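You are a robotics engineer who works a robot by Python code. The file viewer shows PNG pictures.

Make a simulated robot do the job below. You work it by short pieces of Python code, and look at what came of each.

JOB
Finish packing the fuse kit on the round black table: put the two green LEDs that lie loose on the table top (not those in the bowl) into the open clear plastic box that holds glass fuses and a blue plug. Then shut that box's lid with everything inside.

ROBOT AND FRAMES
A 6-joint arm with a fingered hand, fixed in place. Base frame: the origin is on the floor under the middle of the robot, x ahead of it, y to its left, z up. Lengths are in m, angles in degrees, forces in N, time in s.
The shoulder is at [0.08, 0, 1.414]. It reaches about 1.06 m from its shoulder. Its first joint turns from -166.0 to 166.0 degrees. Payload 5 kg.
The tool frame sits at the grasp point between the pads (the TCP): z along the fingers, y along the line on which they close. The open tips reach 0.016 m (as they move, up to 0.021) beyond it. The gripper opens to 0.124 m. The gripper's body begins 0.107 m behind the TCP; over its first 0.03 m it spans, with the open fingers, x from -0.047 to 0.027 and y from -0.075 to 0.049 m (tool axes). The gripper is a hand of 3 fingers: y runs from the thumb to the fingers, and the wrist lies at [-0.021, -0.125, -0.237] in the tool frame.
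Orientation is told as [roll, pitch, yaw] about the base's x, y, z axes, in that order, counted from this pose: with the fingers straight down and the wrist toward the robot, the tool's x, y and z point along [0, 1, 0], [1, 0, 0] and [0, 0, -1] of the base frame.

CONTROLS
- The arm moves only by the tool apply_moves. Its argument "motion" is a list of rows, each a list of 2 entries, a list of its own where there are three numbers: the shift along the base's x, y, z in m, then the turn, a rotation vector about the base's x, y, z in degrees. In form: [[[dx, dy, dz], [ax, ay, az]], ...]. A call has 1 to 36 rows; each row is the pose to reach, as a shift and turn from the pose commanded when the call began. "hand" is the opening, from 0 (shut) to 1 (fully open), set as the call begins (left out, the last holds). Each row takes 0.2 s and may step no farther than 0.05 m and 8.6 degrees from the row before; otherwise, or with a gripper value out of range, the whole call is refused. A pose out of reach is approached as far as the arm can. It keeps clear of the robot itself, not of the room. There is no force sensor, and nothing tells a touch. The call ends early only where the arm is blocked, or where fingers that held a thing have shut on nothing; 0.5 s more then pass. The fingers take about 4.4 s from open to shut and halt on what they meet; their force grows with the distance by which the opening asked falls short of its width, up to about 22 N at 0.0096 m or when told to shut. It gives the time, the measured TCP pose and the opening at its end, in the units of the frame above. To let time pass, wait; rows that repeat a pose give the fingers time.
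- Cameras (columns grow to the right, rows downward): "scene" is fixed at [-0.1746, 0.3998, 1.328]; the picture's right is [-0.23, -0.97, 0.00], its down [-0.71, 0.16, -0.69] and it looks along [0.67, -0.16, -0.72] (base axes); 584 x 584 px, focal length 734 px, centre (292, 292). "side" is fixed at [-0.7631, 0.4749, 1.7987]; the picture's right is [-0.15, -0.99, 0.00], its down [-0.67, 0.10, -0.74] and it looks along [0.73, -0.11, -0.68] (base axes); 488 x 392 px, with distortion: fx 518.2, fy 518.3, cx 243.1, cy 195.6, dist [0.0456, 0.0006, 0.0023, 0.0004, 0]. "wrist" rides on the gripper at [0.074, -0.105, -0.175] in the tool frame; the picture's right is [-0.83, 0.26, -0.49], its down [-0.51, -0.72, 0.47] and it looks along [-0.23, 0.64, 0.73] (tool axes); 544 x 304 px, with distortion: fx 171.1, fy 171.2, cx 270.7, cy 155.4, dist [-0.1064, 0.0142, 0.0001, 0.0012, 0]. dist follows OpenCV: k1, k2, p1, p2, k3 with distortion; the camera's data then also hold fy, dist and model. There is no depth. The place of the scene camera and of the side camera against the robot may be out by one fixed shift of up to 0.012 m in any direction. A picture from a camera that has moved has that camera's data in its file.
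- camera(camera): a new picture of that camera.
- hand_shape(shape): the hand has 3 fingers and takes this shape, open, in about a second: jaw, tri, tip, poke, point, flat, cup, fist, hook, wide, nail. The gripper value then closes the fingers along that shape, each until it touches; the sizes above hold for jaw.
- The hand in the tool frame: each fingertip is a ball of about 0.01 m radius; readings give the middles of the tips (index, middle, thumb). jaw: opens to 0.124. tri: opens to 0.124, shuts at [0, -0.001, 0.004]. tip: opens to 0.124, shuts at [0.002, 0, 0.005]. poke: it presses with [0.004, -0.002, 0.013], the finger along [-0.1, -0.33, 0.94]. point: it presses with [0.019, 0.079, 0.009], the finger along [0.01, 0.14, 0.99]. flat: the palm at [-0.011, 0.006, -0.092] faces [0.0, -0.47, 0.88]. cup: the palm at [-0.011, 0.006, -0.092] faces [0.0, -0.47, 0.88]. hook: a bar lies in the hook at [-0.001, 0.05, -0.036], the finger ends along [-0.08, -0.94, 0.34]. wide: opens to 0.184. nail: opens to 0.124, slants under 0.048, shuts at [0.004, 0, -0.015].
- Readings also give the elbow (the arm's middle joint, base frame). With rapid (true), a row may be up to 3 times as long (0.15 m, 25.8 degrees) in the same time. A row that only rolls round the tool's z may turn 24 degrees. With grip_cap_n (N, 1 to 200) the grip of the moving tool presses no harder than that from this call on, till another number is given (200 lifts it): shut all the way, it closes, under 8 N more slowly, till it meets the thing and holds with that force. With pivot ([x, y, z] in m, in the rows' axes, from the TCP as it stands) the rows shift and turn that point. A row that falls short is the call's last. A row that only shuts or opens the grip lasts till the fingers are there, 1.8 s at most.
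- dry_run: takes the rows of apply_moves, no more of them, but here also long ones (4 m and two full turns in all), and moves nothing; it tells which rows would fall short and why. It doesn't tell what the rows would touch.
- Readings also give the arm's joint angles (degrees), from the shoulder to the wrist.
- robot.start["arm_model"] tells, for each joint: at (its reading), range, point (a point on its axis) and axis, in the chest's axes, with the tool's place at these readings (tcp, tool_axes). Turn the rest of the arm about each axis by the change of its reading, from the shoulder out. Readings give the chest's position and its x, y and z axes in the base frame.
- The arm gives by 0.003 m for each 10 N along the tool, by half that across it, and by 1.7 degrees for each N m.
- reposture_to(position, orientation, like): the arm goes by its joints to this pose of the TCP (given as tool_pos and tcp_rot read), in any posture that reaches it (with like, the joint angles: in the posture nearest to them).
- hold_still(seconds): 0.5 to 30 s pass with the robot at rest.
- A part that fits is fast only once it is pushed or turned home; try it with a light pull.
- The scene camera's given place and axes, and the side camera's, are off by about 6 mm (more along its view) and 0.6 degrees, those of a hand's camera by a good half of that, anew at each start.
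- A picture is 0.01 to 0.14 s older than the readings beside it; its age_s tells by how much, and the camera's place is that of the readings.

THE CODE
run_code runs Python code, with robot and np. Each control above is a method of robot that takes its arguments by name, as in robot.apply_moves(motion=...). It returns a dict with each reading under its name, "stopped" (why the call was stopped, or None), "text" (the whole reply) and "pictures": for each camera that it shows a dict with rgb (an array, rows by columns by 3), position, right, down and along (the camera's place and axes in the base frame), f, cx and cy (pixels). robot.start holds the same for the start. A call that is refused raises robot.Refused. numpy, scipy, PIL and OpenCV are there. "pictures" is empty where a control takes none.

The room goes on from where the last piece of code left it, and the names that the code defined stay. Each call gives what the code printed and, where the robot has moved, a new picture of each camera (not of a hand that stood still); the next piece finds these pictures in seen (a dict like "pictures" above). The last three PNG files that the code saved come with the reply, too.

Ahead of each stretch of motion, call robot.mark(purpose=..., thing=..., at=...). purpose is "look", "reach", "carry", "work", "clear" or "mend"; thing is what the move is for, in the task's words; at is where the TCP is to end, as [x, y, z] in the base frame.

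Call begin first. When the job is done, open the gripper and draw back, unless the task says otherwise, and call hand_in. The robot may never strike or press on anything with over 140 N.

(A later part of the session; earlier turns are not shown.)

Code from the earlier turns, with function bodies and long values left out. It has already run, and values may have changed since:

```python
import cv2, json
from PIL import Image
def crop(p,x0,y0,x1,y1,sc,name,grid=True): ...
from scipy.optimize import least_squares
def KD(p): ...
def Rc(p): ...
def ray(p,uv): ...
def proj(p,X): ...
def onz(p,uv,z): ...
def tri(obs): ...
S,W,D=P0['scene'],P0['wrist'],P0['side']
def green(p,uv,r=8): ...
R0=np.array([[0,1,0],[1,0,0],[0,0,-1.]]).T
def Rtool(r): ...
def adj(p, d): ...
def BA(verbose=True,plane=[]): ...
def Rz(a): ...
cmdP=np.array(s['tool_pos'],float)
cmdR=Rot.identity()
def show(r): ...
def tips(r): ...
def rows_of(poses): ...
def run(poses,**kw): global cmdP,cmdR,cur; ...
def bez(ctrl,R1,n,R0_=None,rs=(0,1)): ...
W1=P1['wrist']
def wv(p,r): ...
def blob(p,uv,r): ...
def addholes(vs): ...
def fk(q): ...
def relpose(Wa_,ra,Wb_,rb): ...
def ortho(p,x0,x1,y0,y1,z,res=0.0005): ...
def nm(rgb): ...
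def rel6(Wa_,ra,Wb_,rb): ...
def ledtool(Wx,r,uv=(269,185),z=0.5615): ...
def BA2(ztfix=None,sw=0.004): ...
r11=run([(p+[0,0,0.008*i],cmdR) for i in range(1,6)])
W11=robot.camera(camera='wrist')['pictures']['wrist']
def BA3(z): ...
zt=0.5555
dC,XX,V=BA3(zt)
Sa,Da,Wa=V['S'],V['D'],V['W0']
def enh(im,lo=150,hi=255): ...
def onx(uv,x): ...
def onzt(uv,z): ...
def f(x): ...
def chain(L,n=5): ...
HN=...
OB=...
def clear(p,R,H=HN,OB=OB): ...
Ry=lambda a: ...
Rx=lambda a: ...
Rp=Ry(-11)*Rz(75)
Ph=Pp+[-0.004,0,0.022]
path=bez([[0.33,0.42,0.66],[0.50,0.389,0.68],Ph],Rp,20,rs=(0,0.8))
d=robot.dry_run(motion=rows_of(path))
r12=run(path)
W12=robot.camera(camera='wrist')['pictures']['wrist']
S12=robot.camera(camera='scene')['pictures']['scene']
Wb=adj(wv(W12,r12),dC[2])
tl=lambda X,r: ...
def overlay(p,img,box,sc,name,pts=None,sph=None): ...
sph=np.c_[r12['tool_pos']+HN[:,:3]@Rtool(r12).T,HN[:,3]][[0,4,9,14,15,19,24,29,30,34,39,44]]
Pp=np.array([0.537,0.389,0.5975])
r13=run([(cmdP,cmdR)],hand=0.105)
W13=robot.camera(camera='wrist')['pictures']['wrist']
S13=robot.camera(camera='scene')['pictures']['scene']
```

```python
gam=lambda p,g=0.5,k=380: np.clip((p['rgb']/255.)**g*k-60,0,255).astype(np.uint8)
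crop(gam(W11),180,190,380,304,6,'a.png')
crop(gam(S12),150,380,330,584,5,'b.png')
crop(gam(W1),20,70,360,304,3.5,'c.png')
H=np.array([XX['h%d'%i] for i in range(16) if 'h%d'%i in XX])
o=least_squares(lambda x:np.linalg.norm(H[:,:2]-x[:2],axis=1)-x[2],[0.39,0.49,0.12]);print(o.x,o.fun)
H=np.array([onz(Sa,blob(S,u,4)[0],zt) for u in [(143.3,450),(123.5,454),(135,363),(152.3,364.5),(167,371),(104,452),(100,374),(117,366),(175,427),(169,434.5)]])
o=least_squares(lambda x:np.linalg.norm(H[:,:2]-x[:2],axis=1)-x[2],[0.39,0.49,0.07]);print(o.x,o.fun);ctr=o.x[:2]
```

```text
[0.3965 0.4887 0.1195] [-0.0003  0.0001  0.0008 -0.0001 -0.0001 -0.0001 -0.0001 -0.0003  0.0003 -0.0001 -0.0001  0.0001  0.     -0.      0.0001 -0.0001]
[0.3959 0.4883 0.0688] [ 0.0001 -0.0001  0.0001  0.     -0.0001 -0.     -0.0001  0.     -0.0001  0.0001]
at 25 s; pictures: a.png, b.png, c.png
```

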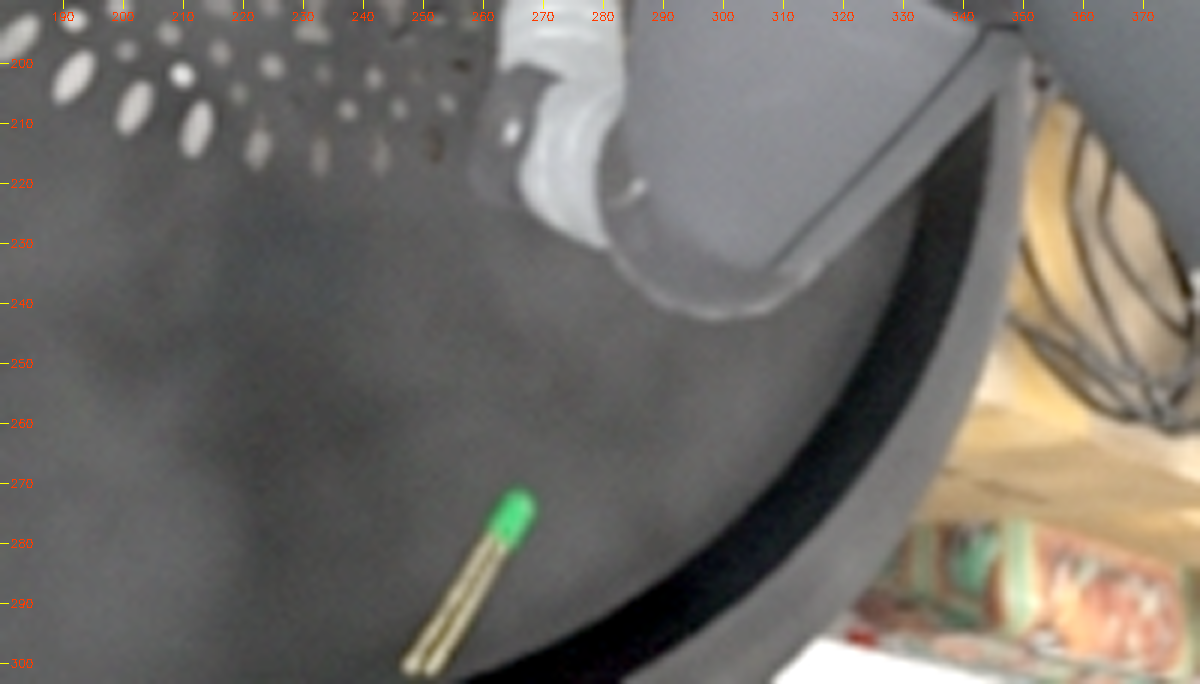

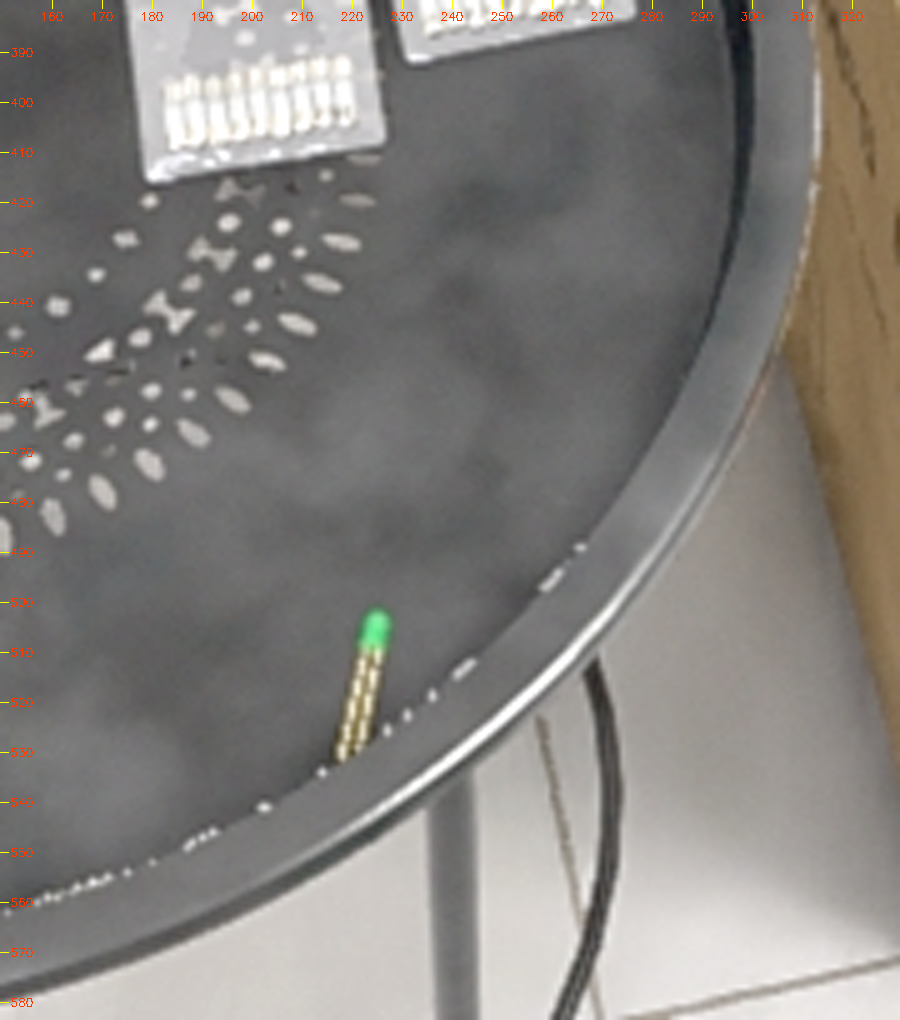

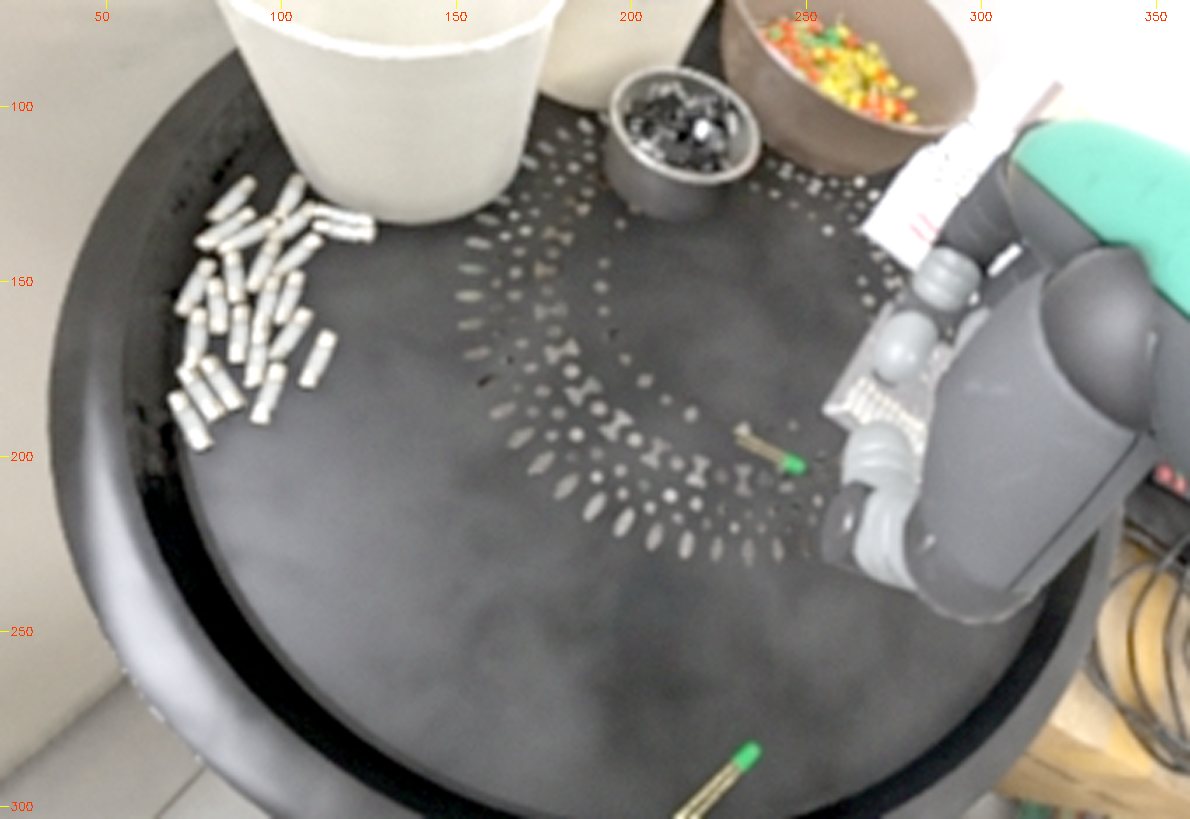

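```python
W11a=adj(wv(W11,r11),dC[2]);W1a=V['W1']
foot=[(W11a,[(258,302.5),(280,293),(300,279),(320,254.5),(329,236),(333,220)]),(W1a,[(73,205),(90,251),(120,282),(150,298),(280,287),(308,260)]),(Sa,[(296,400),(296.3,420)])]
top=[(W11a,[(283.5,303),(300,293),(320,274.5),(336,250),(343,227)]),(W1a,[(59,205),(76,251),(110,285),(140,302),(285,295),(314,268)]),(Sa,[(300.2,400),(299.3,420),(214,534),(265.5,489),(242.5,513),(190,547.7),(160,559)])]
for p,L in foot: print('foot',[round(np.linalg.norm(onz(p,u,zt)[:2]-ctr),4) for u in L])
o=least_squares(lambda x:[np.linalg.norm(onz(p,u,x[1])[:2]-ctr)-x[0] for p,L in top for u in L],[0.22,0.575]);print(o.x,o.fun)
L2=XX['led2'];print(L2,np.linalg.norm(L2[:2]-ctr))
A=onz(W11a,(266.7,271.5),zt+.003);C=onz(W11a,(249.3,301),zt+.001);print(A,C,np.degrees(np.arctan2(*(A-C)[[1,0]])),np.linalg.norm(C[:2]-ctr))
crop(gam(S13,0.6,330),130,235,250,310,9,'a.png')
crop(gam(W13,0.6,330),245,170,325,255,11,'b.png')
W13a=adj(wv(W13,r13),dC[2])
X,e=tri([(Sa,(220.3,288)),(W13a,(263.6,215))]);print(X,e,tl(X,r13))
```

```text
foot [np.float64(0.2117), np.float64(0.2124), np.float64(0.2129), np.float64(0.2123), np.float64(0.2121), np.float64(0.2108)]
foot [np.float64(0.2095), np.float64(0.2129), np.float64(0.2135), np.float64(0.2127), np.float64(0.212), np.float64(0.2129)]
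foot [np.float64(0.2113), np.float64(0.2125)]
[0.2166 0.5751] [-0.0005  0.0002  0.0007  0.0013 -0.0001 -0.0022  0.0002 -0.0005 -0.0013 -0.0003  0.0008 -0.0002  0.0012 -0.0001  0.      0.0001  0.0006  0.0003]
[0.2331 0.3921 0.5584] 0.18912490669111404
[0.2377 0.3916 0.5585] [0.2064 0.4033 0.5565] -20.46519166873753 0.20768006530333508
[0.5101 0.3489 0.6229] [array([-0.1, -0.3]), array([-0.4,  0.1])] [ 0.0114 -0.0437 -0.0297]
at 25 s; pictures: a.png, b.png
```

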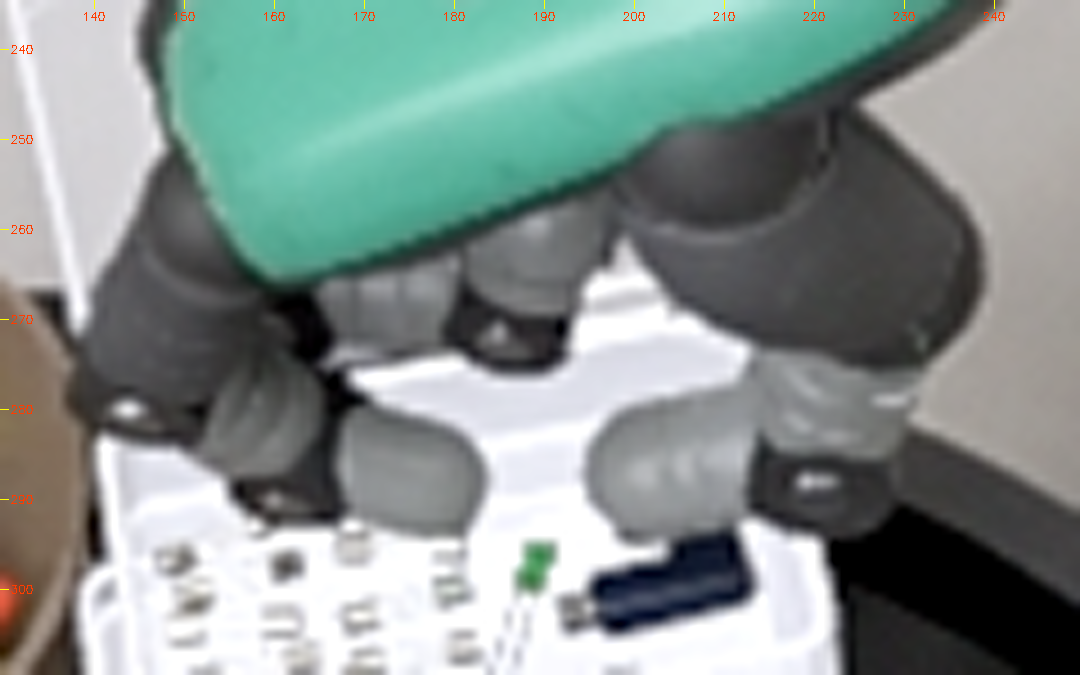

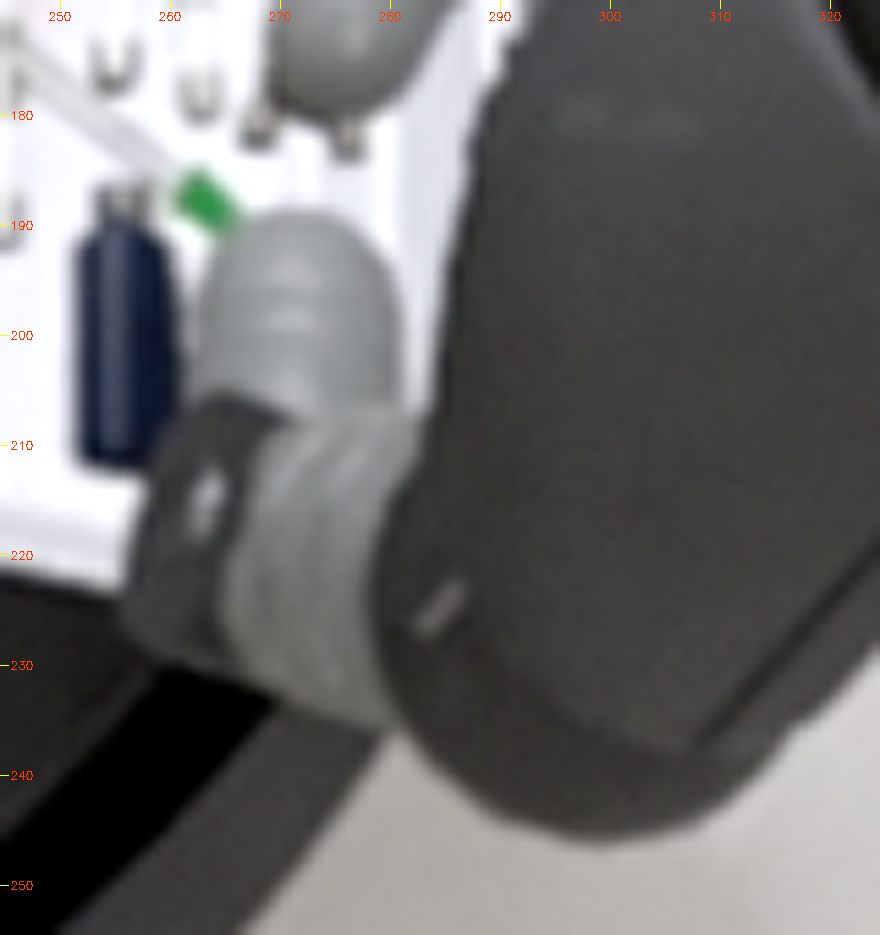

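```python
HN=np.vstack([chain([(0.005,0.018,-0.0145,.010),(0.006,0.036,-0.021,.011),(0.007,0.055,-0.044,.012),(0.012,0.036,-0.093,.015)]),
chain([(-0.013,-0.004,-0.057,.01),(-0.014,0.003,-0.036,.011),(-0.016,0.036,-0.041,.012),(-0.02,0.038,-0.097,.016)]),
chain([(0.003,-0.020,-0.016,.011),(0.002,-0.046,-0.025,.0135),(0,-0.054,-0.068,.016),(0,-0.04,-0.12,.027)]),
chain([(-0.022,0.035,-0.1,.016),(-0.03,0.0,-0.12,.018),(-0.03,-0.06,-0.135,.018)])])
OB['trim']=np.array([(ctr[0]+r*np.cos(a),ctr[1]+r*np.sin(a),z) for a in np.linspace(0,6.283,700) for r,z in((0.2166,0.575),(0.215,0.569),(0.214,0.563),(0.225,0.576))])
Rg2=Rz(112)*Ry(-1.5);M2=Rg2.as_matrix()@R0
G2=np.array([0.2333,0.3925,0.558])-M2@[0.004,-0.003,-0.008];print(G2,clear(G2,Rg2,HN,OB))
path=bez([[0.53,0.389,0.70],[0.25,0.395,0.68],[G2[0],G2[1],0.572]],Rg2,20,rs=(0.2,0.9))
print([min(clear(p,R,HN,OB).values()) for p,R in path])
d=robot.dry_run(motion=rows_of(path+[(G2+[0,0,-0.005],Rg2)]));print(d['text'])
assert d['text'].startswith('every')
robot.mark(purpose='reach',thing='second loose green LED',at=G2.tolist())
r14=run(path,hand=0.14)
W14=robot.camera(camera='wrist')['pictures']['wrist'];S14=robot.camera(camera='scene')['pictures']['scene']
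ledtool(W14,r14,(262,191),0.5582)
crop(gam(W14),215,140,325,250,9,'a.png');crop(gam(S14),160,440,300,570,7,'b.png')
```

```text
[0.2358 0.397  0.5501] {'rim': 203.7, 'lid': 270.2, 'bowl': 207.1, 'plug': 230.5, 'trim': 4.2}
[4.3, 10.1, 16.8, 25.7, 37.0, 48.9, 62.2, 77.6, 95.6, 113.6, 114.2, 105.1, 93.1, 79.1, 63.8, 48.4, 34.3, 23.3, 16.6, 14.4]
every row is in reach
fingertips at the last pose, as now bent (base frame): [[0.226, 0.409, 0.56], [0.25, 0.396, 0.604], [0.241, 0.378, 0.561]]
stopped None t 29.3 pos [0.2364, 0.3975, 0.5745] rot [0.1, -1.5, 112.2] w 0.0155
 tips [[0.0047, 0.0183, -0.0131], [-0.012, -0.0038, -0.0575], [0.003, -0.0186, -0.0155]] 
 world [[0.2253, 0.4124, 0.5881], [0.2496, 0.3972, 0.6319], [0.2408, 0.3788, 0.5895]] 
 q [-51.5, 0.9, 0.0, 64.2, 42.9, -52.7, -83.6]  cmd [0.2358 0.397  0.572 ]
px [259.9005 194.6795] L [0.2327 0.3936 0.5582] tool [ 0.0048 -0.0026  0.0162]
at 29 s; pictures: scene, wrist, side, a.png, b.png
```

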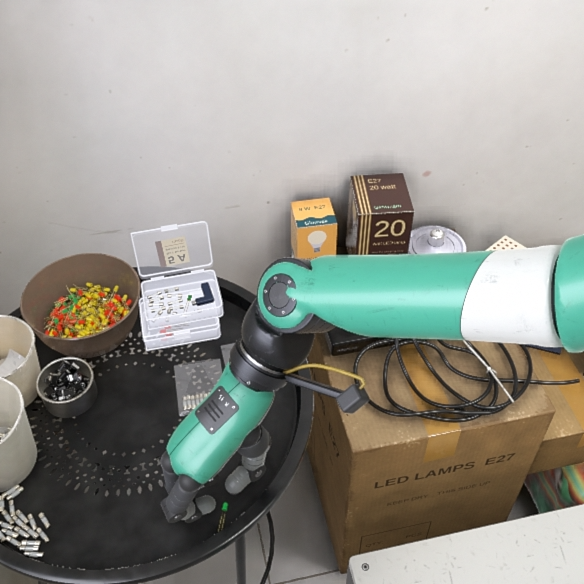

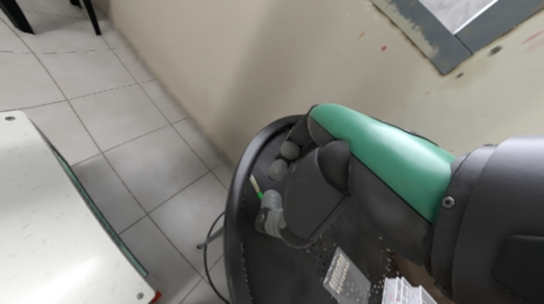

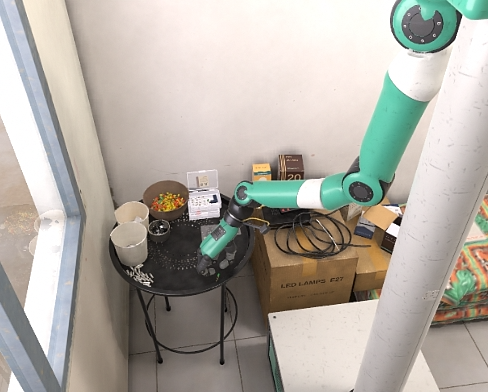

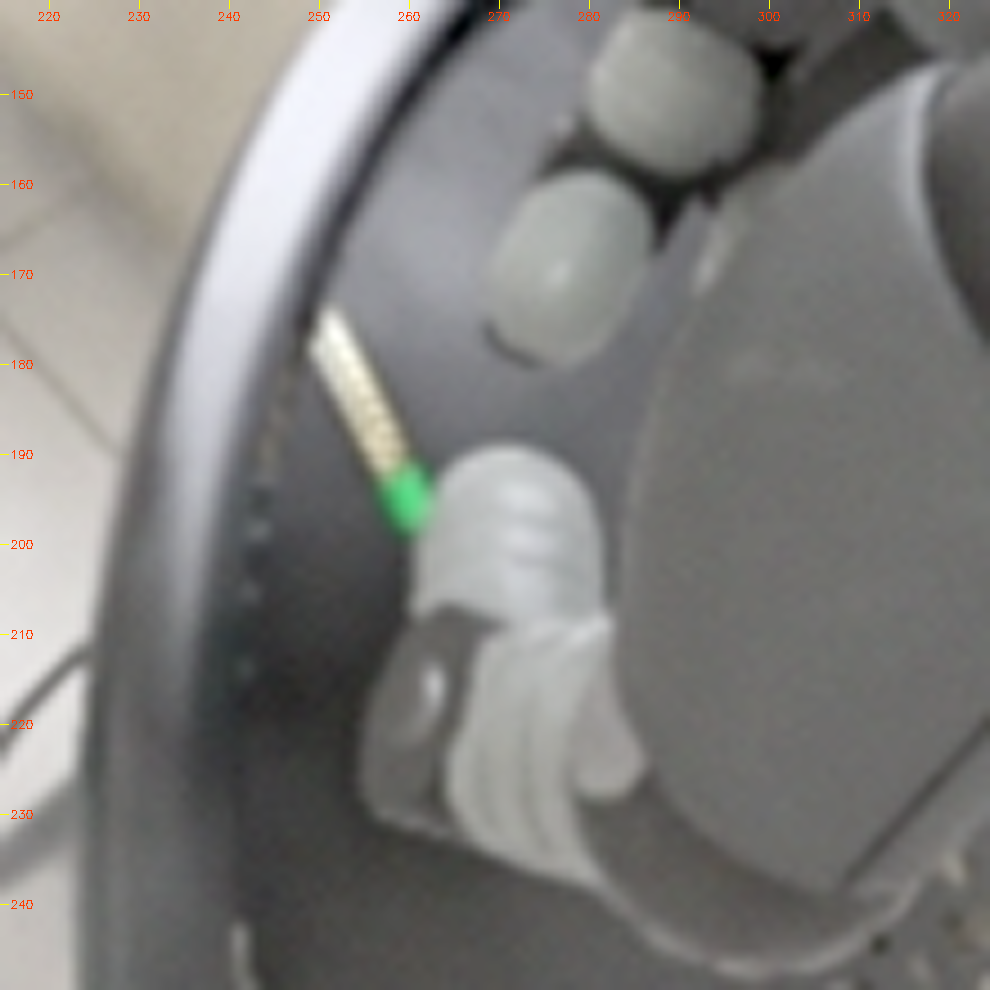

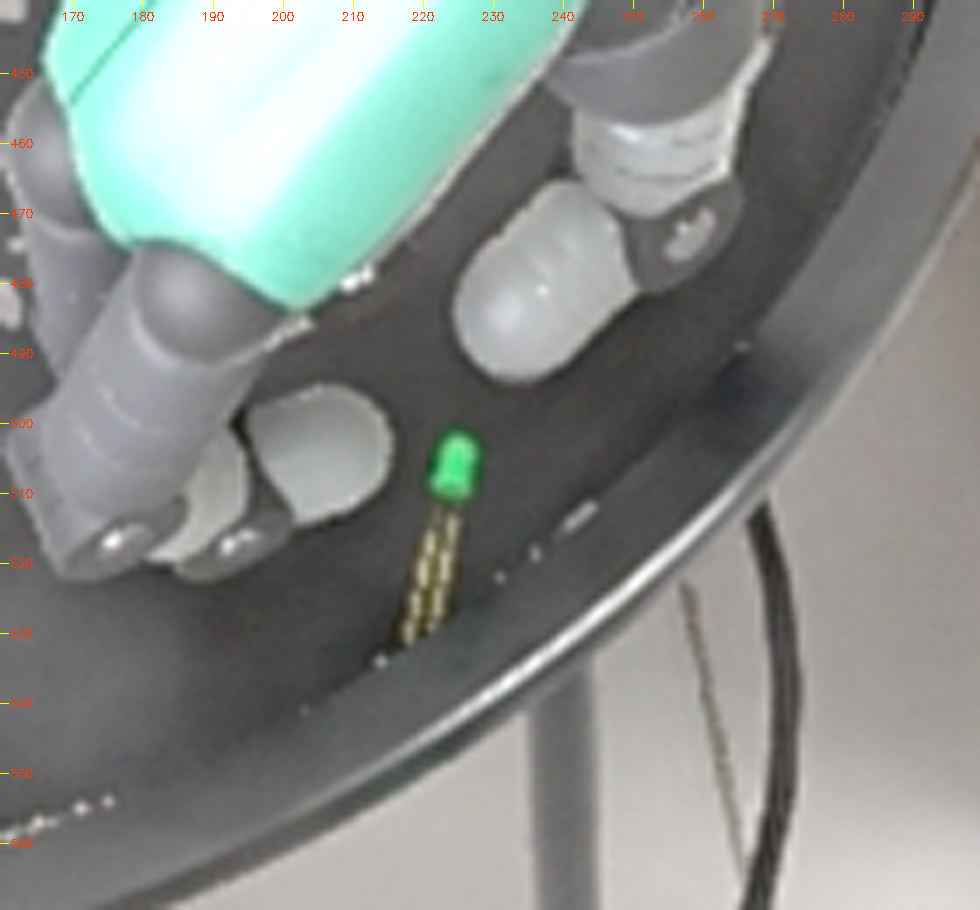

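```python
print(proj(Sa,tips(r14)))
Wb=adj(wv(W14,r14),dC[2]);X,e=tri([(Sa,(258.3,473)),(Wb,(262.3,217.5))]);print('screw',X,e,np.linalg.norm(X[:2]-ctr))
print('led',tri([(Sa,green(S14,(224,506))),(Wb,green(W14,(260,195)))]))
assert np.linalg.norm(X[:2]-ctr)<0.2125
r15=run(bez([cmdP+[-0.0003,0,-0.0222]],Rg2,5))
W15=robot.camera(camera='wrist')['pictures']['wrist'];S15=robot.camera(camera='scene')['pictures']['scene']
ledtool(W15,r15,(269,187),0.5582);print(proj(Sa,tips(r15)))
crop(gam(W15),215,140,325,250,9,'a.png');crop(gam(S15),160,440,300,570,7,'b.png')
```

```text
[[205.3952 503.3969]
 [212.4513 460.7662]
 [233.257  483.9368]]
screw [0.243  0.3503 0.6005] [array([-0.7, -0.9]), array([-1.3, -0.2])] 0.20600233570624635
led (array([0.2323, 0.3923, 0.5598]), [array([-0.2, -0.2]), array([-0.2, -0. ])])
stopped None t 30.8 pos [0.2353, 0.3974, 0.5501] rot [0.2, -1.5, 112.2] w 0.0156
 tips [[0.0047, 0.0183, -0.0131], [-0.012, -0.0038, -0.0575], [0.003, -0.0186, -0.0155]] 
 world [[0.2242, 0.4123, 0.5637], [0.2486, 0.3971, 0.6074], [0.2398, 0.3787, 0.5651]] 
 q [-51.6, 3.1, 0.0, 57.2, 45.6, -49.3, -87.9]  cmd [0.2355 0.397  0.5498]
px [269.2155 187.2679] L [0.2309 0.394  0.5582] tool [ 0.0054 -0.0013 -0.0081]
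[[207.6453 514.5881]
 [214.5551 473.0112]
 [234.8957 495.335 ]]
at 31 s; pictures: scene, wrist, side, a.png, b.png
```

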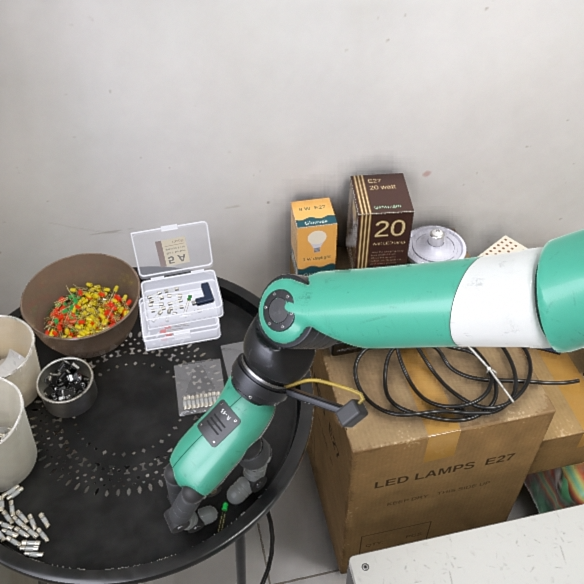

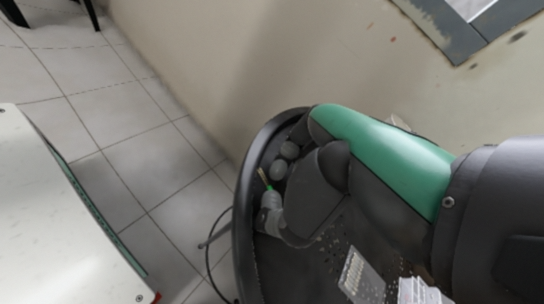

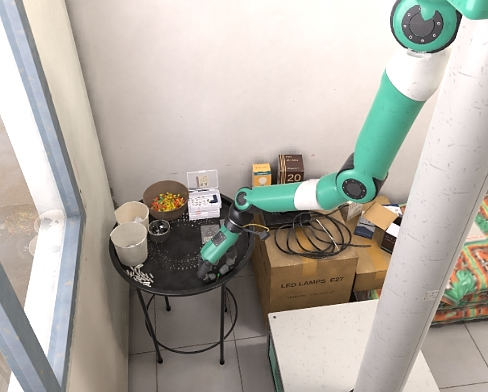

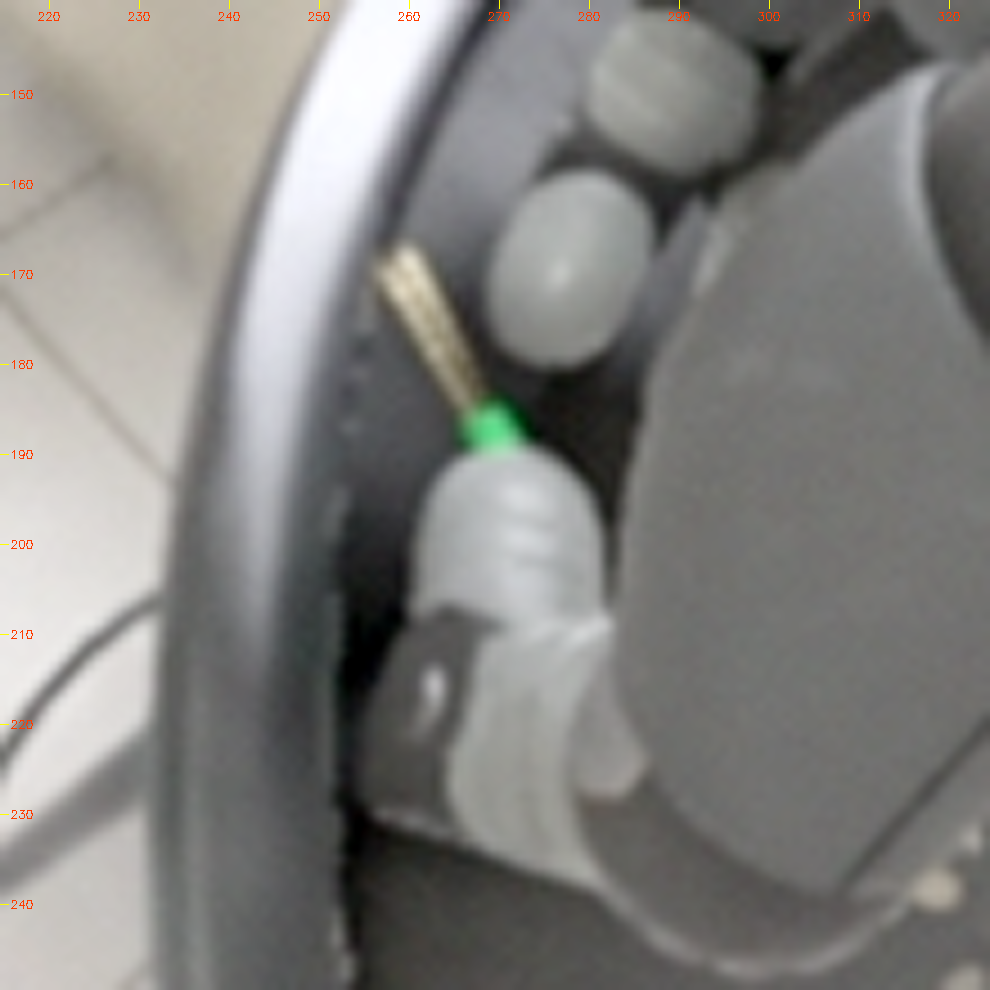

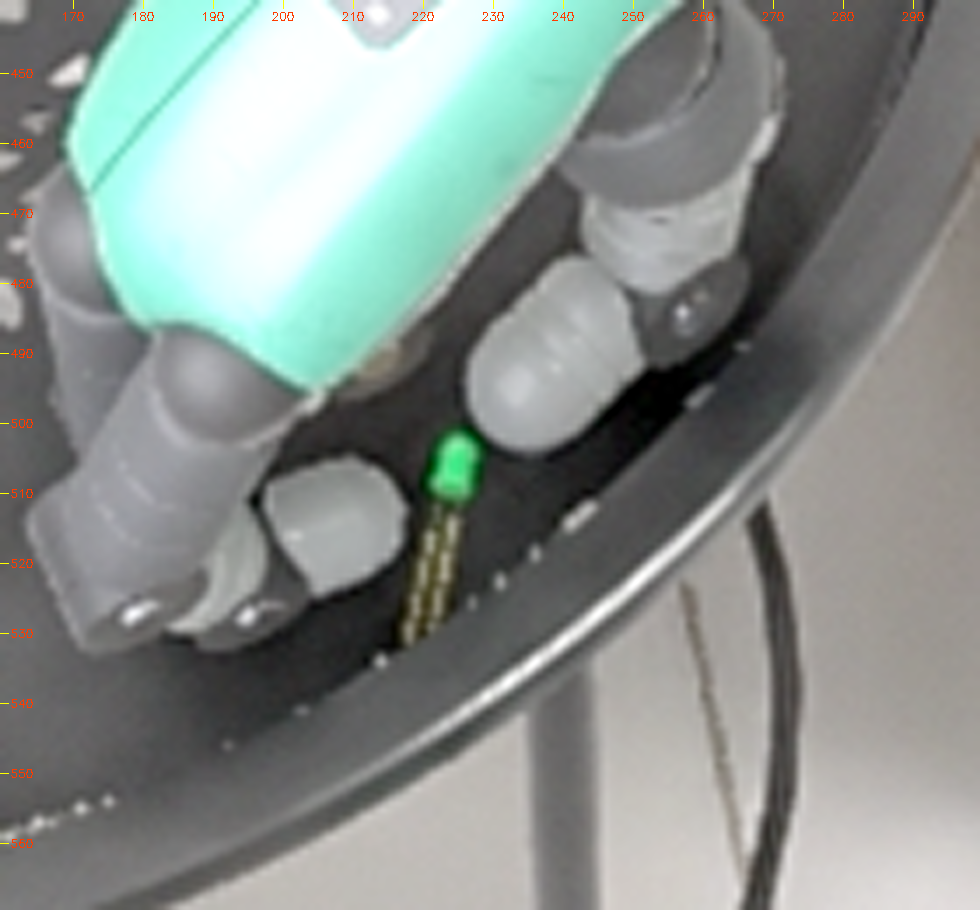

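```python
dv=lambda a,l:np.array([np.cos(np.radians(a)),np.sin(np.radians(a)),0])*l
T=cmdP+dv(112,0.005)+dv(85,0.011)
robot.mark(purpose='work',thing='second loose green LED',at=T.tolist())
r16=run(bez([cmdP+dv(112,0.006),T],Rg2,5))
W16=robot.camera(camera='wrist')['pictures']['wrist'];S16=robot.camera(camera='scene')['pictures']['scene']
print(proj(Sa,tips(r16)))
crop(gam(W16),215,140,325,250,9,'a.png');crop(gam(S16),150,440,290,570,7,'b.png')
```

```text
stopped None t 32.3 pos [0.2376, 0.4125, 0.5498] rot [0.2, -1.5, 112.2] w 0.0178
 tips [[0.0055, 0.0185, -0.0155], [-0.012, -0.0038, -0.0575], [0.0032, -0.0196, -0.0166]] 
 world [[0.2257, 0.4272, 0.5658], [0.2509, 0.4122, 0.6071], [0.2423, 0.3928, 0.5659]] 
 q [-53.0, 5.2, 0.0, 54.5, 45.9, -48.0, -87.2]  cmd [0.2346 0.4126 0.5498]
[[193.9713 515.2708]
 [200.6364 474.0737]
 [222.2431 495.5701]]
at 32 s; pictures: scene, wrist, side, a.png, b.png
```

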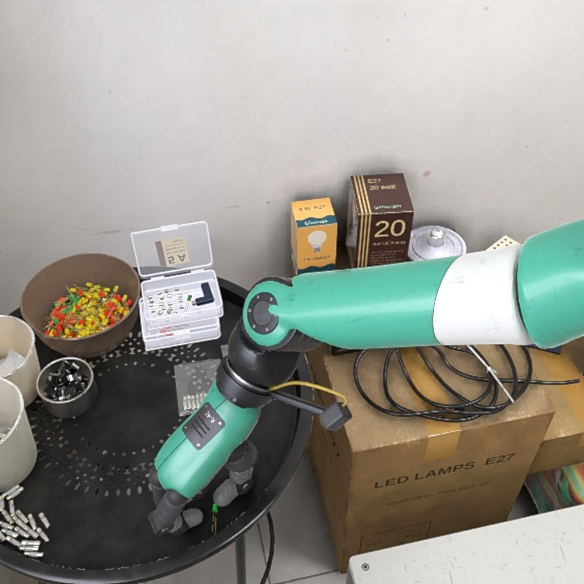

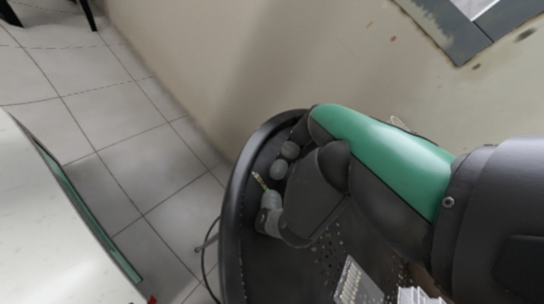

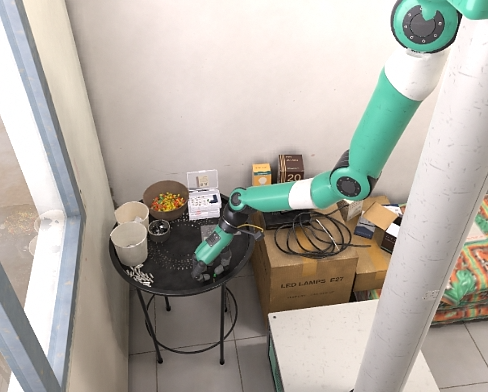

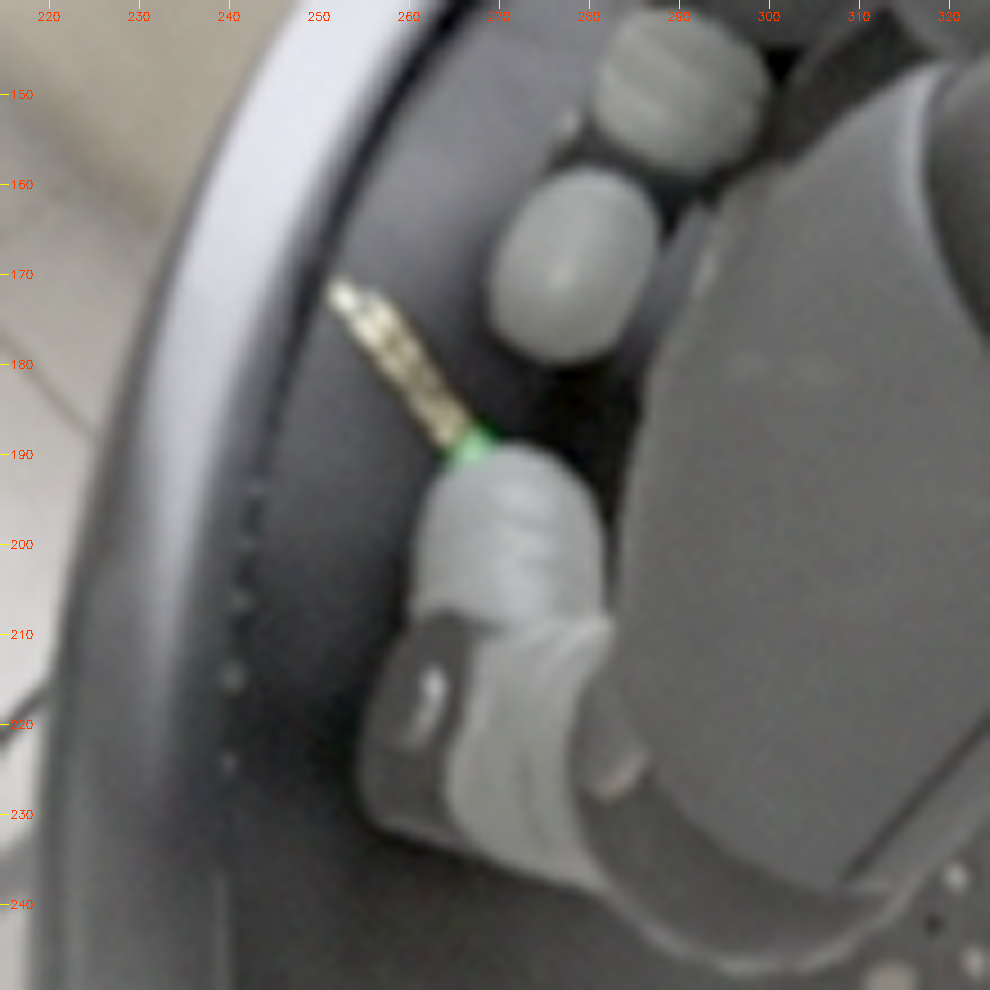

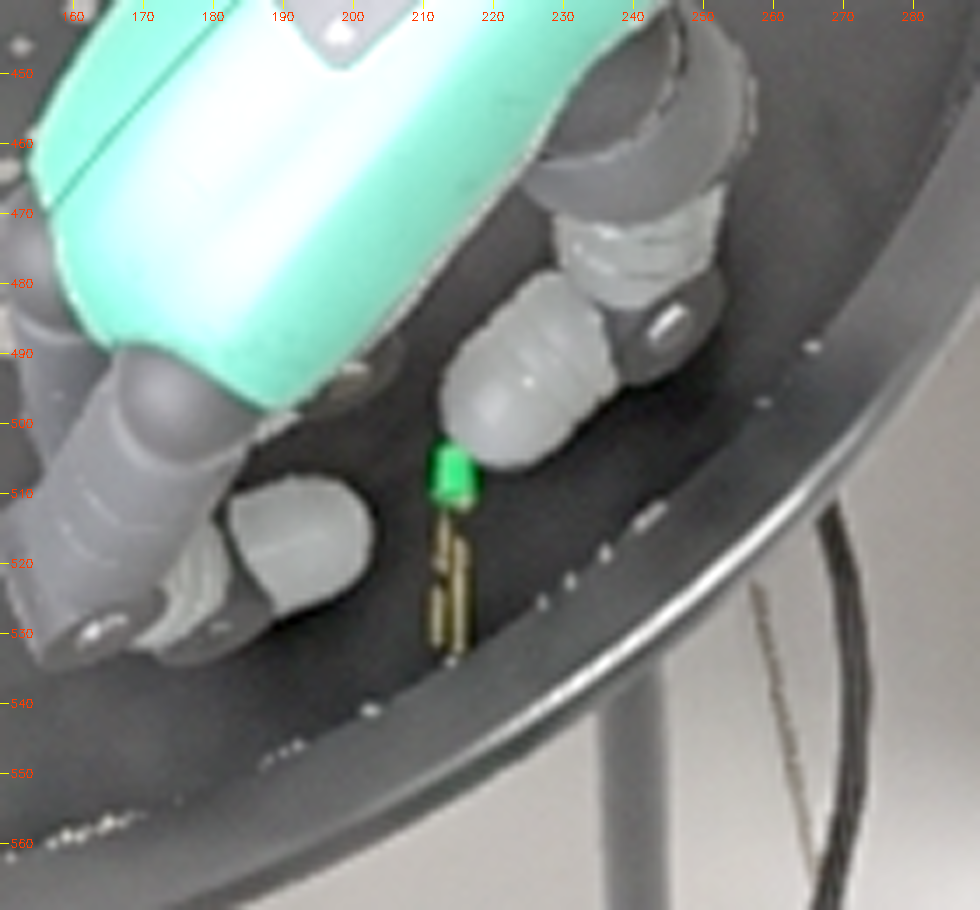

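```python
def led2state(Sx,Wx,r,uv,endS,endW):
    Wb=adj(wv(Wx,r),dC[2]);B=onz(Sa,green(Sx,uv),0.5583);E=onz(Sa,endS,0.5567);a=np.degrees(np.arctan2(*(B-E)[[1,0]]))
    print('bulb',B,'tool',tl(B,r),'dir',a,'r',np.linalg.norm(B[:2]-ctr),'endS',E,'endW',onz(Wb,endW,0.5567),tl(onz(Wb,endW,0.5567),r));return B,a
B,a=led2state(S16,W16,r16,(214,507),(213.4,532),(254,172))
Wb=adj(wv(W16,r16),dC[2]);F=onz(Wb,(265.7,188.3),0.5583);print('flange',F,tl(F,r16))
for dy,yaw in [(0,90),(0,95),(0,100),(0.011,92),(0.011,97)]:
    R=Rz(yaw)*Ry(-1.5);G=B+[0,dy,0]-R.as_matrix()@R0@[0.003,-0.002,-0.008];print(dy,yaw,G,clear(G,R,HN,OB)['trim'])
```

```text
bulb [0.234  0.4037 0.5583] tool [ 0.0067 -0.0066 -0.0087] dir -11.018295954268547 r 0.18272850132604176 endS [0.2059 0.4091 0.5567] endW [0.2081 0.4087 0.5567] [ 0.0288  0.0078 -0.0066]
flange [0.231  0.4041 0.5583] [ 0.0093 -0.0051 -0.0086]
0 90 [0.237  0.4059 0.5504] -3.4
0 95 [0.2368 0.4061 0.5504] -0.6
0 100 [0.2365 0.4063 0.5504] 2.5
0.011 92 [0.2369 0.417  0.5504] 4.0
0.011 97 [0.2367 0.4172 0.5504] 7.2
at 32 s; pictures: none, as the robot has not moved
```

```python
Rg3=Rz(98)*Ry(-1.5);T=cmdP+[0,0.012,0]
robot.mark(purpose='work',thing='second loose green LED',at=T.tolist())
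r17=run(bez([T],Rg3,6))
W17=robot.camera(camera='wrist')['pictures']['wrist'];S17=robot.camera(camera='scene')['pictures']['scene']
print(proj(Sa,tips(r17)))
crop(gam(W17),215,140,325,250,9,'a.png');crop(gam(S17),140,440,280,570,7,'b.png')
```

```text
stopped None t 33.9 pos [0.2342, 0.4234, 0.5499] rot [0.1, -1.4, 98.0] w 0.0182
 tips [[0.0055, 0.0185, -0.0155], [-0.012, -0.0038, -0.0575], [0.0032, -0.0196, -0.0166]] 
 world [[0.2263, 0.4406, 0.5659], [0.2469, 0.4199, 0.6073], [0.2338, 0.4032, 0.566]] 
 q [-56.8, 2.2, 0.0, 58.2, 42.3, -37.6, -70.2]  cmd [0.2346 0.4246 0.5498]
[[181.911  517.3248]
 [194.0913 478.6402]
 [214.2685 504.1138]]
at 34 s; pictures: scene, wrist, side, a.png, b.png
```

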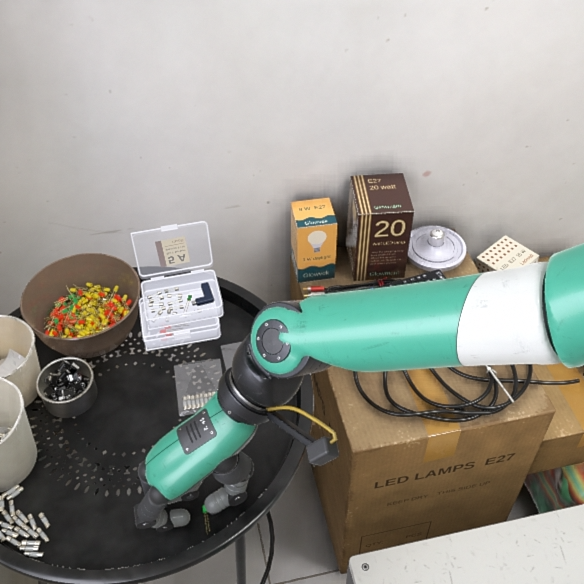

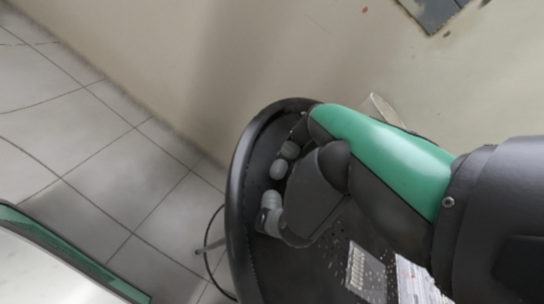

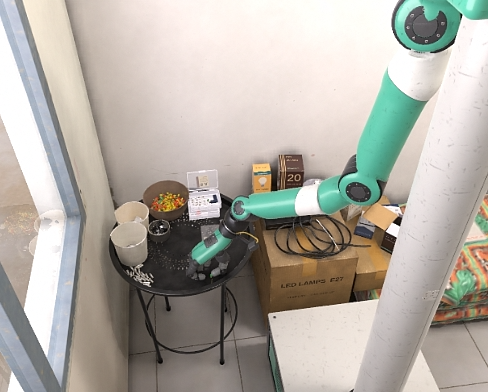

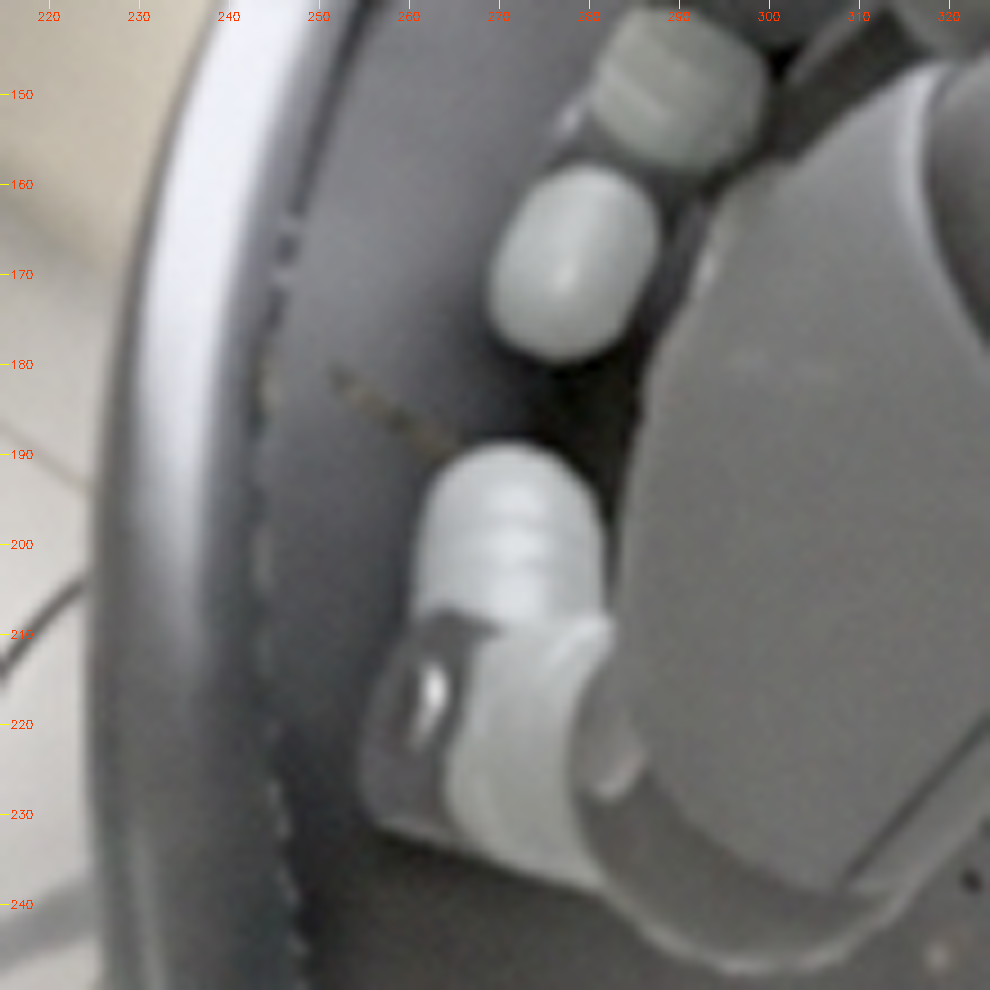

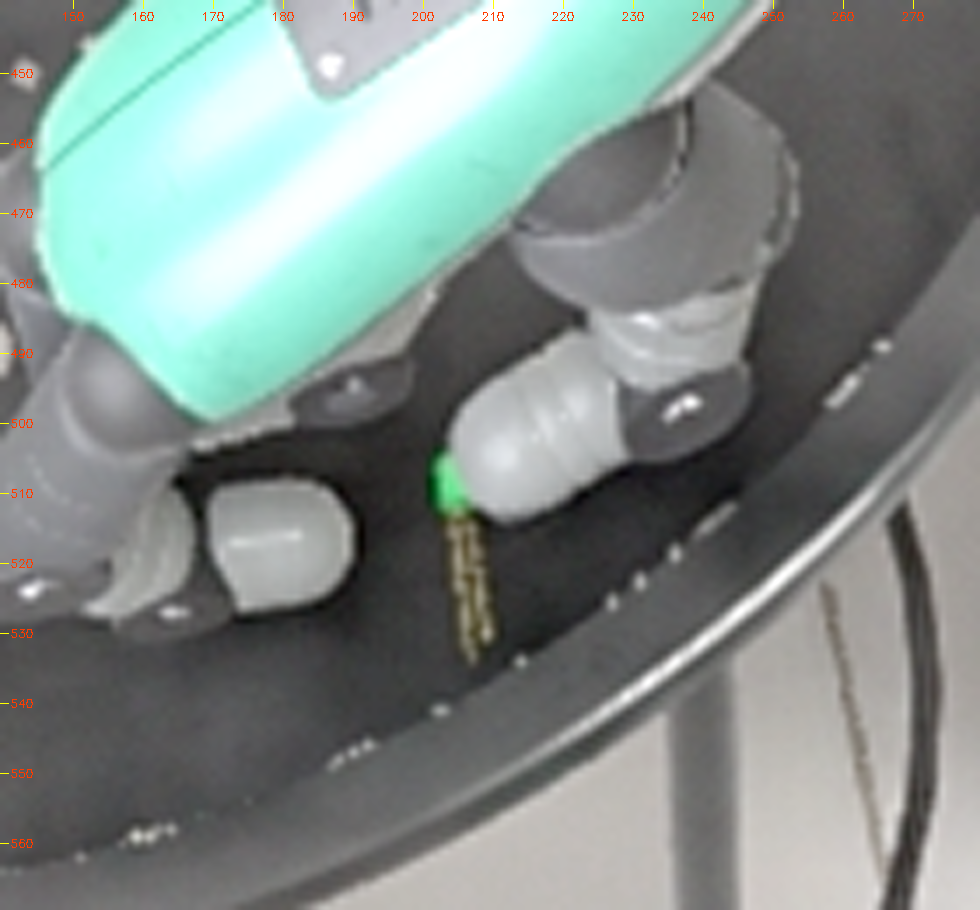

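```python
B,a=led2state(S17,W17,r17,(204,508),(208.2,533),(251,181))
bt=tl(B,r17);dx=float(np.clip(bt[0]-0.0025,-0.002,0.002))
p=cmdP+Rg3.as_matrix()@R0@[dx,0,0]+[0,0,-0.0018];print(dx)
robot.mark(purpose='reach',thing='second loose green LED',at=p.tolist())
r18=run([(p,cmdR)]*2,hand=0,grip_cap_n=5)
W18=robot.camera(camera='wrist')['pictures']['wrist'];S18=robot.camera(camera='scene')['pictures']['scene']
crop(gam(W18),215,140,325,250,9,'a.png');crop(gam(S18),140,440,280,570,7,'b.png')
```

```text
bulb [0.2345 0.4157 0.5583] tool [ 0.0008 -0.0075 -0.0086] dir 1.5316598853074235 r 0.1770133545881712 endS [0.206  0.4149 0.5567] endW [0.207  0.4144 0.5567] [ 0.0282 -0.0049 -0.0069]
-0.0016779012501046027
stopped None t 34.8 pos [0.2378, 0.4258, 0.549] rot [0.1, -1.4, 98.1] w 0.0051
 tips [[0.006, 0.0112, -0.0149], [-0.012, -0.0038, -0.0575], [0.0029, -0.0128, -0.0166]] 
 world [[0.2304, 0.4357, 0.5642], [0.2505, 0.4224, 0.6064], [0.2368, 0.4123, 0.5653]] 
 q [-56.7, 2.5, 0.0, 57.6, 42.6, -37.4, -70.7]  cmd [0.2363 0.4248 0.548 ]
at 35 s; pictures: scene, wrist, side, a.png, b.png
```

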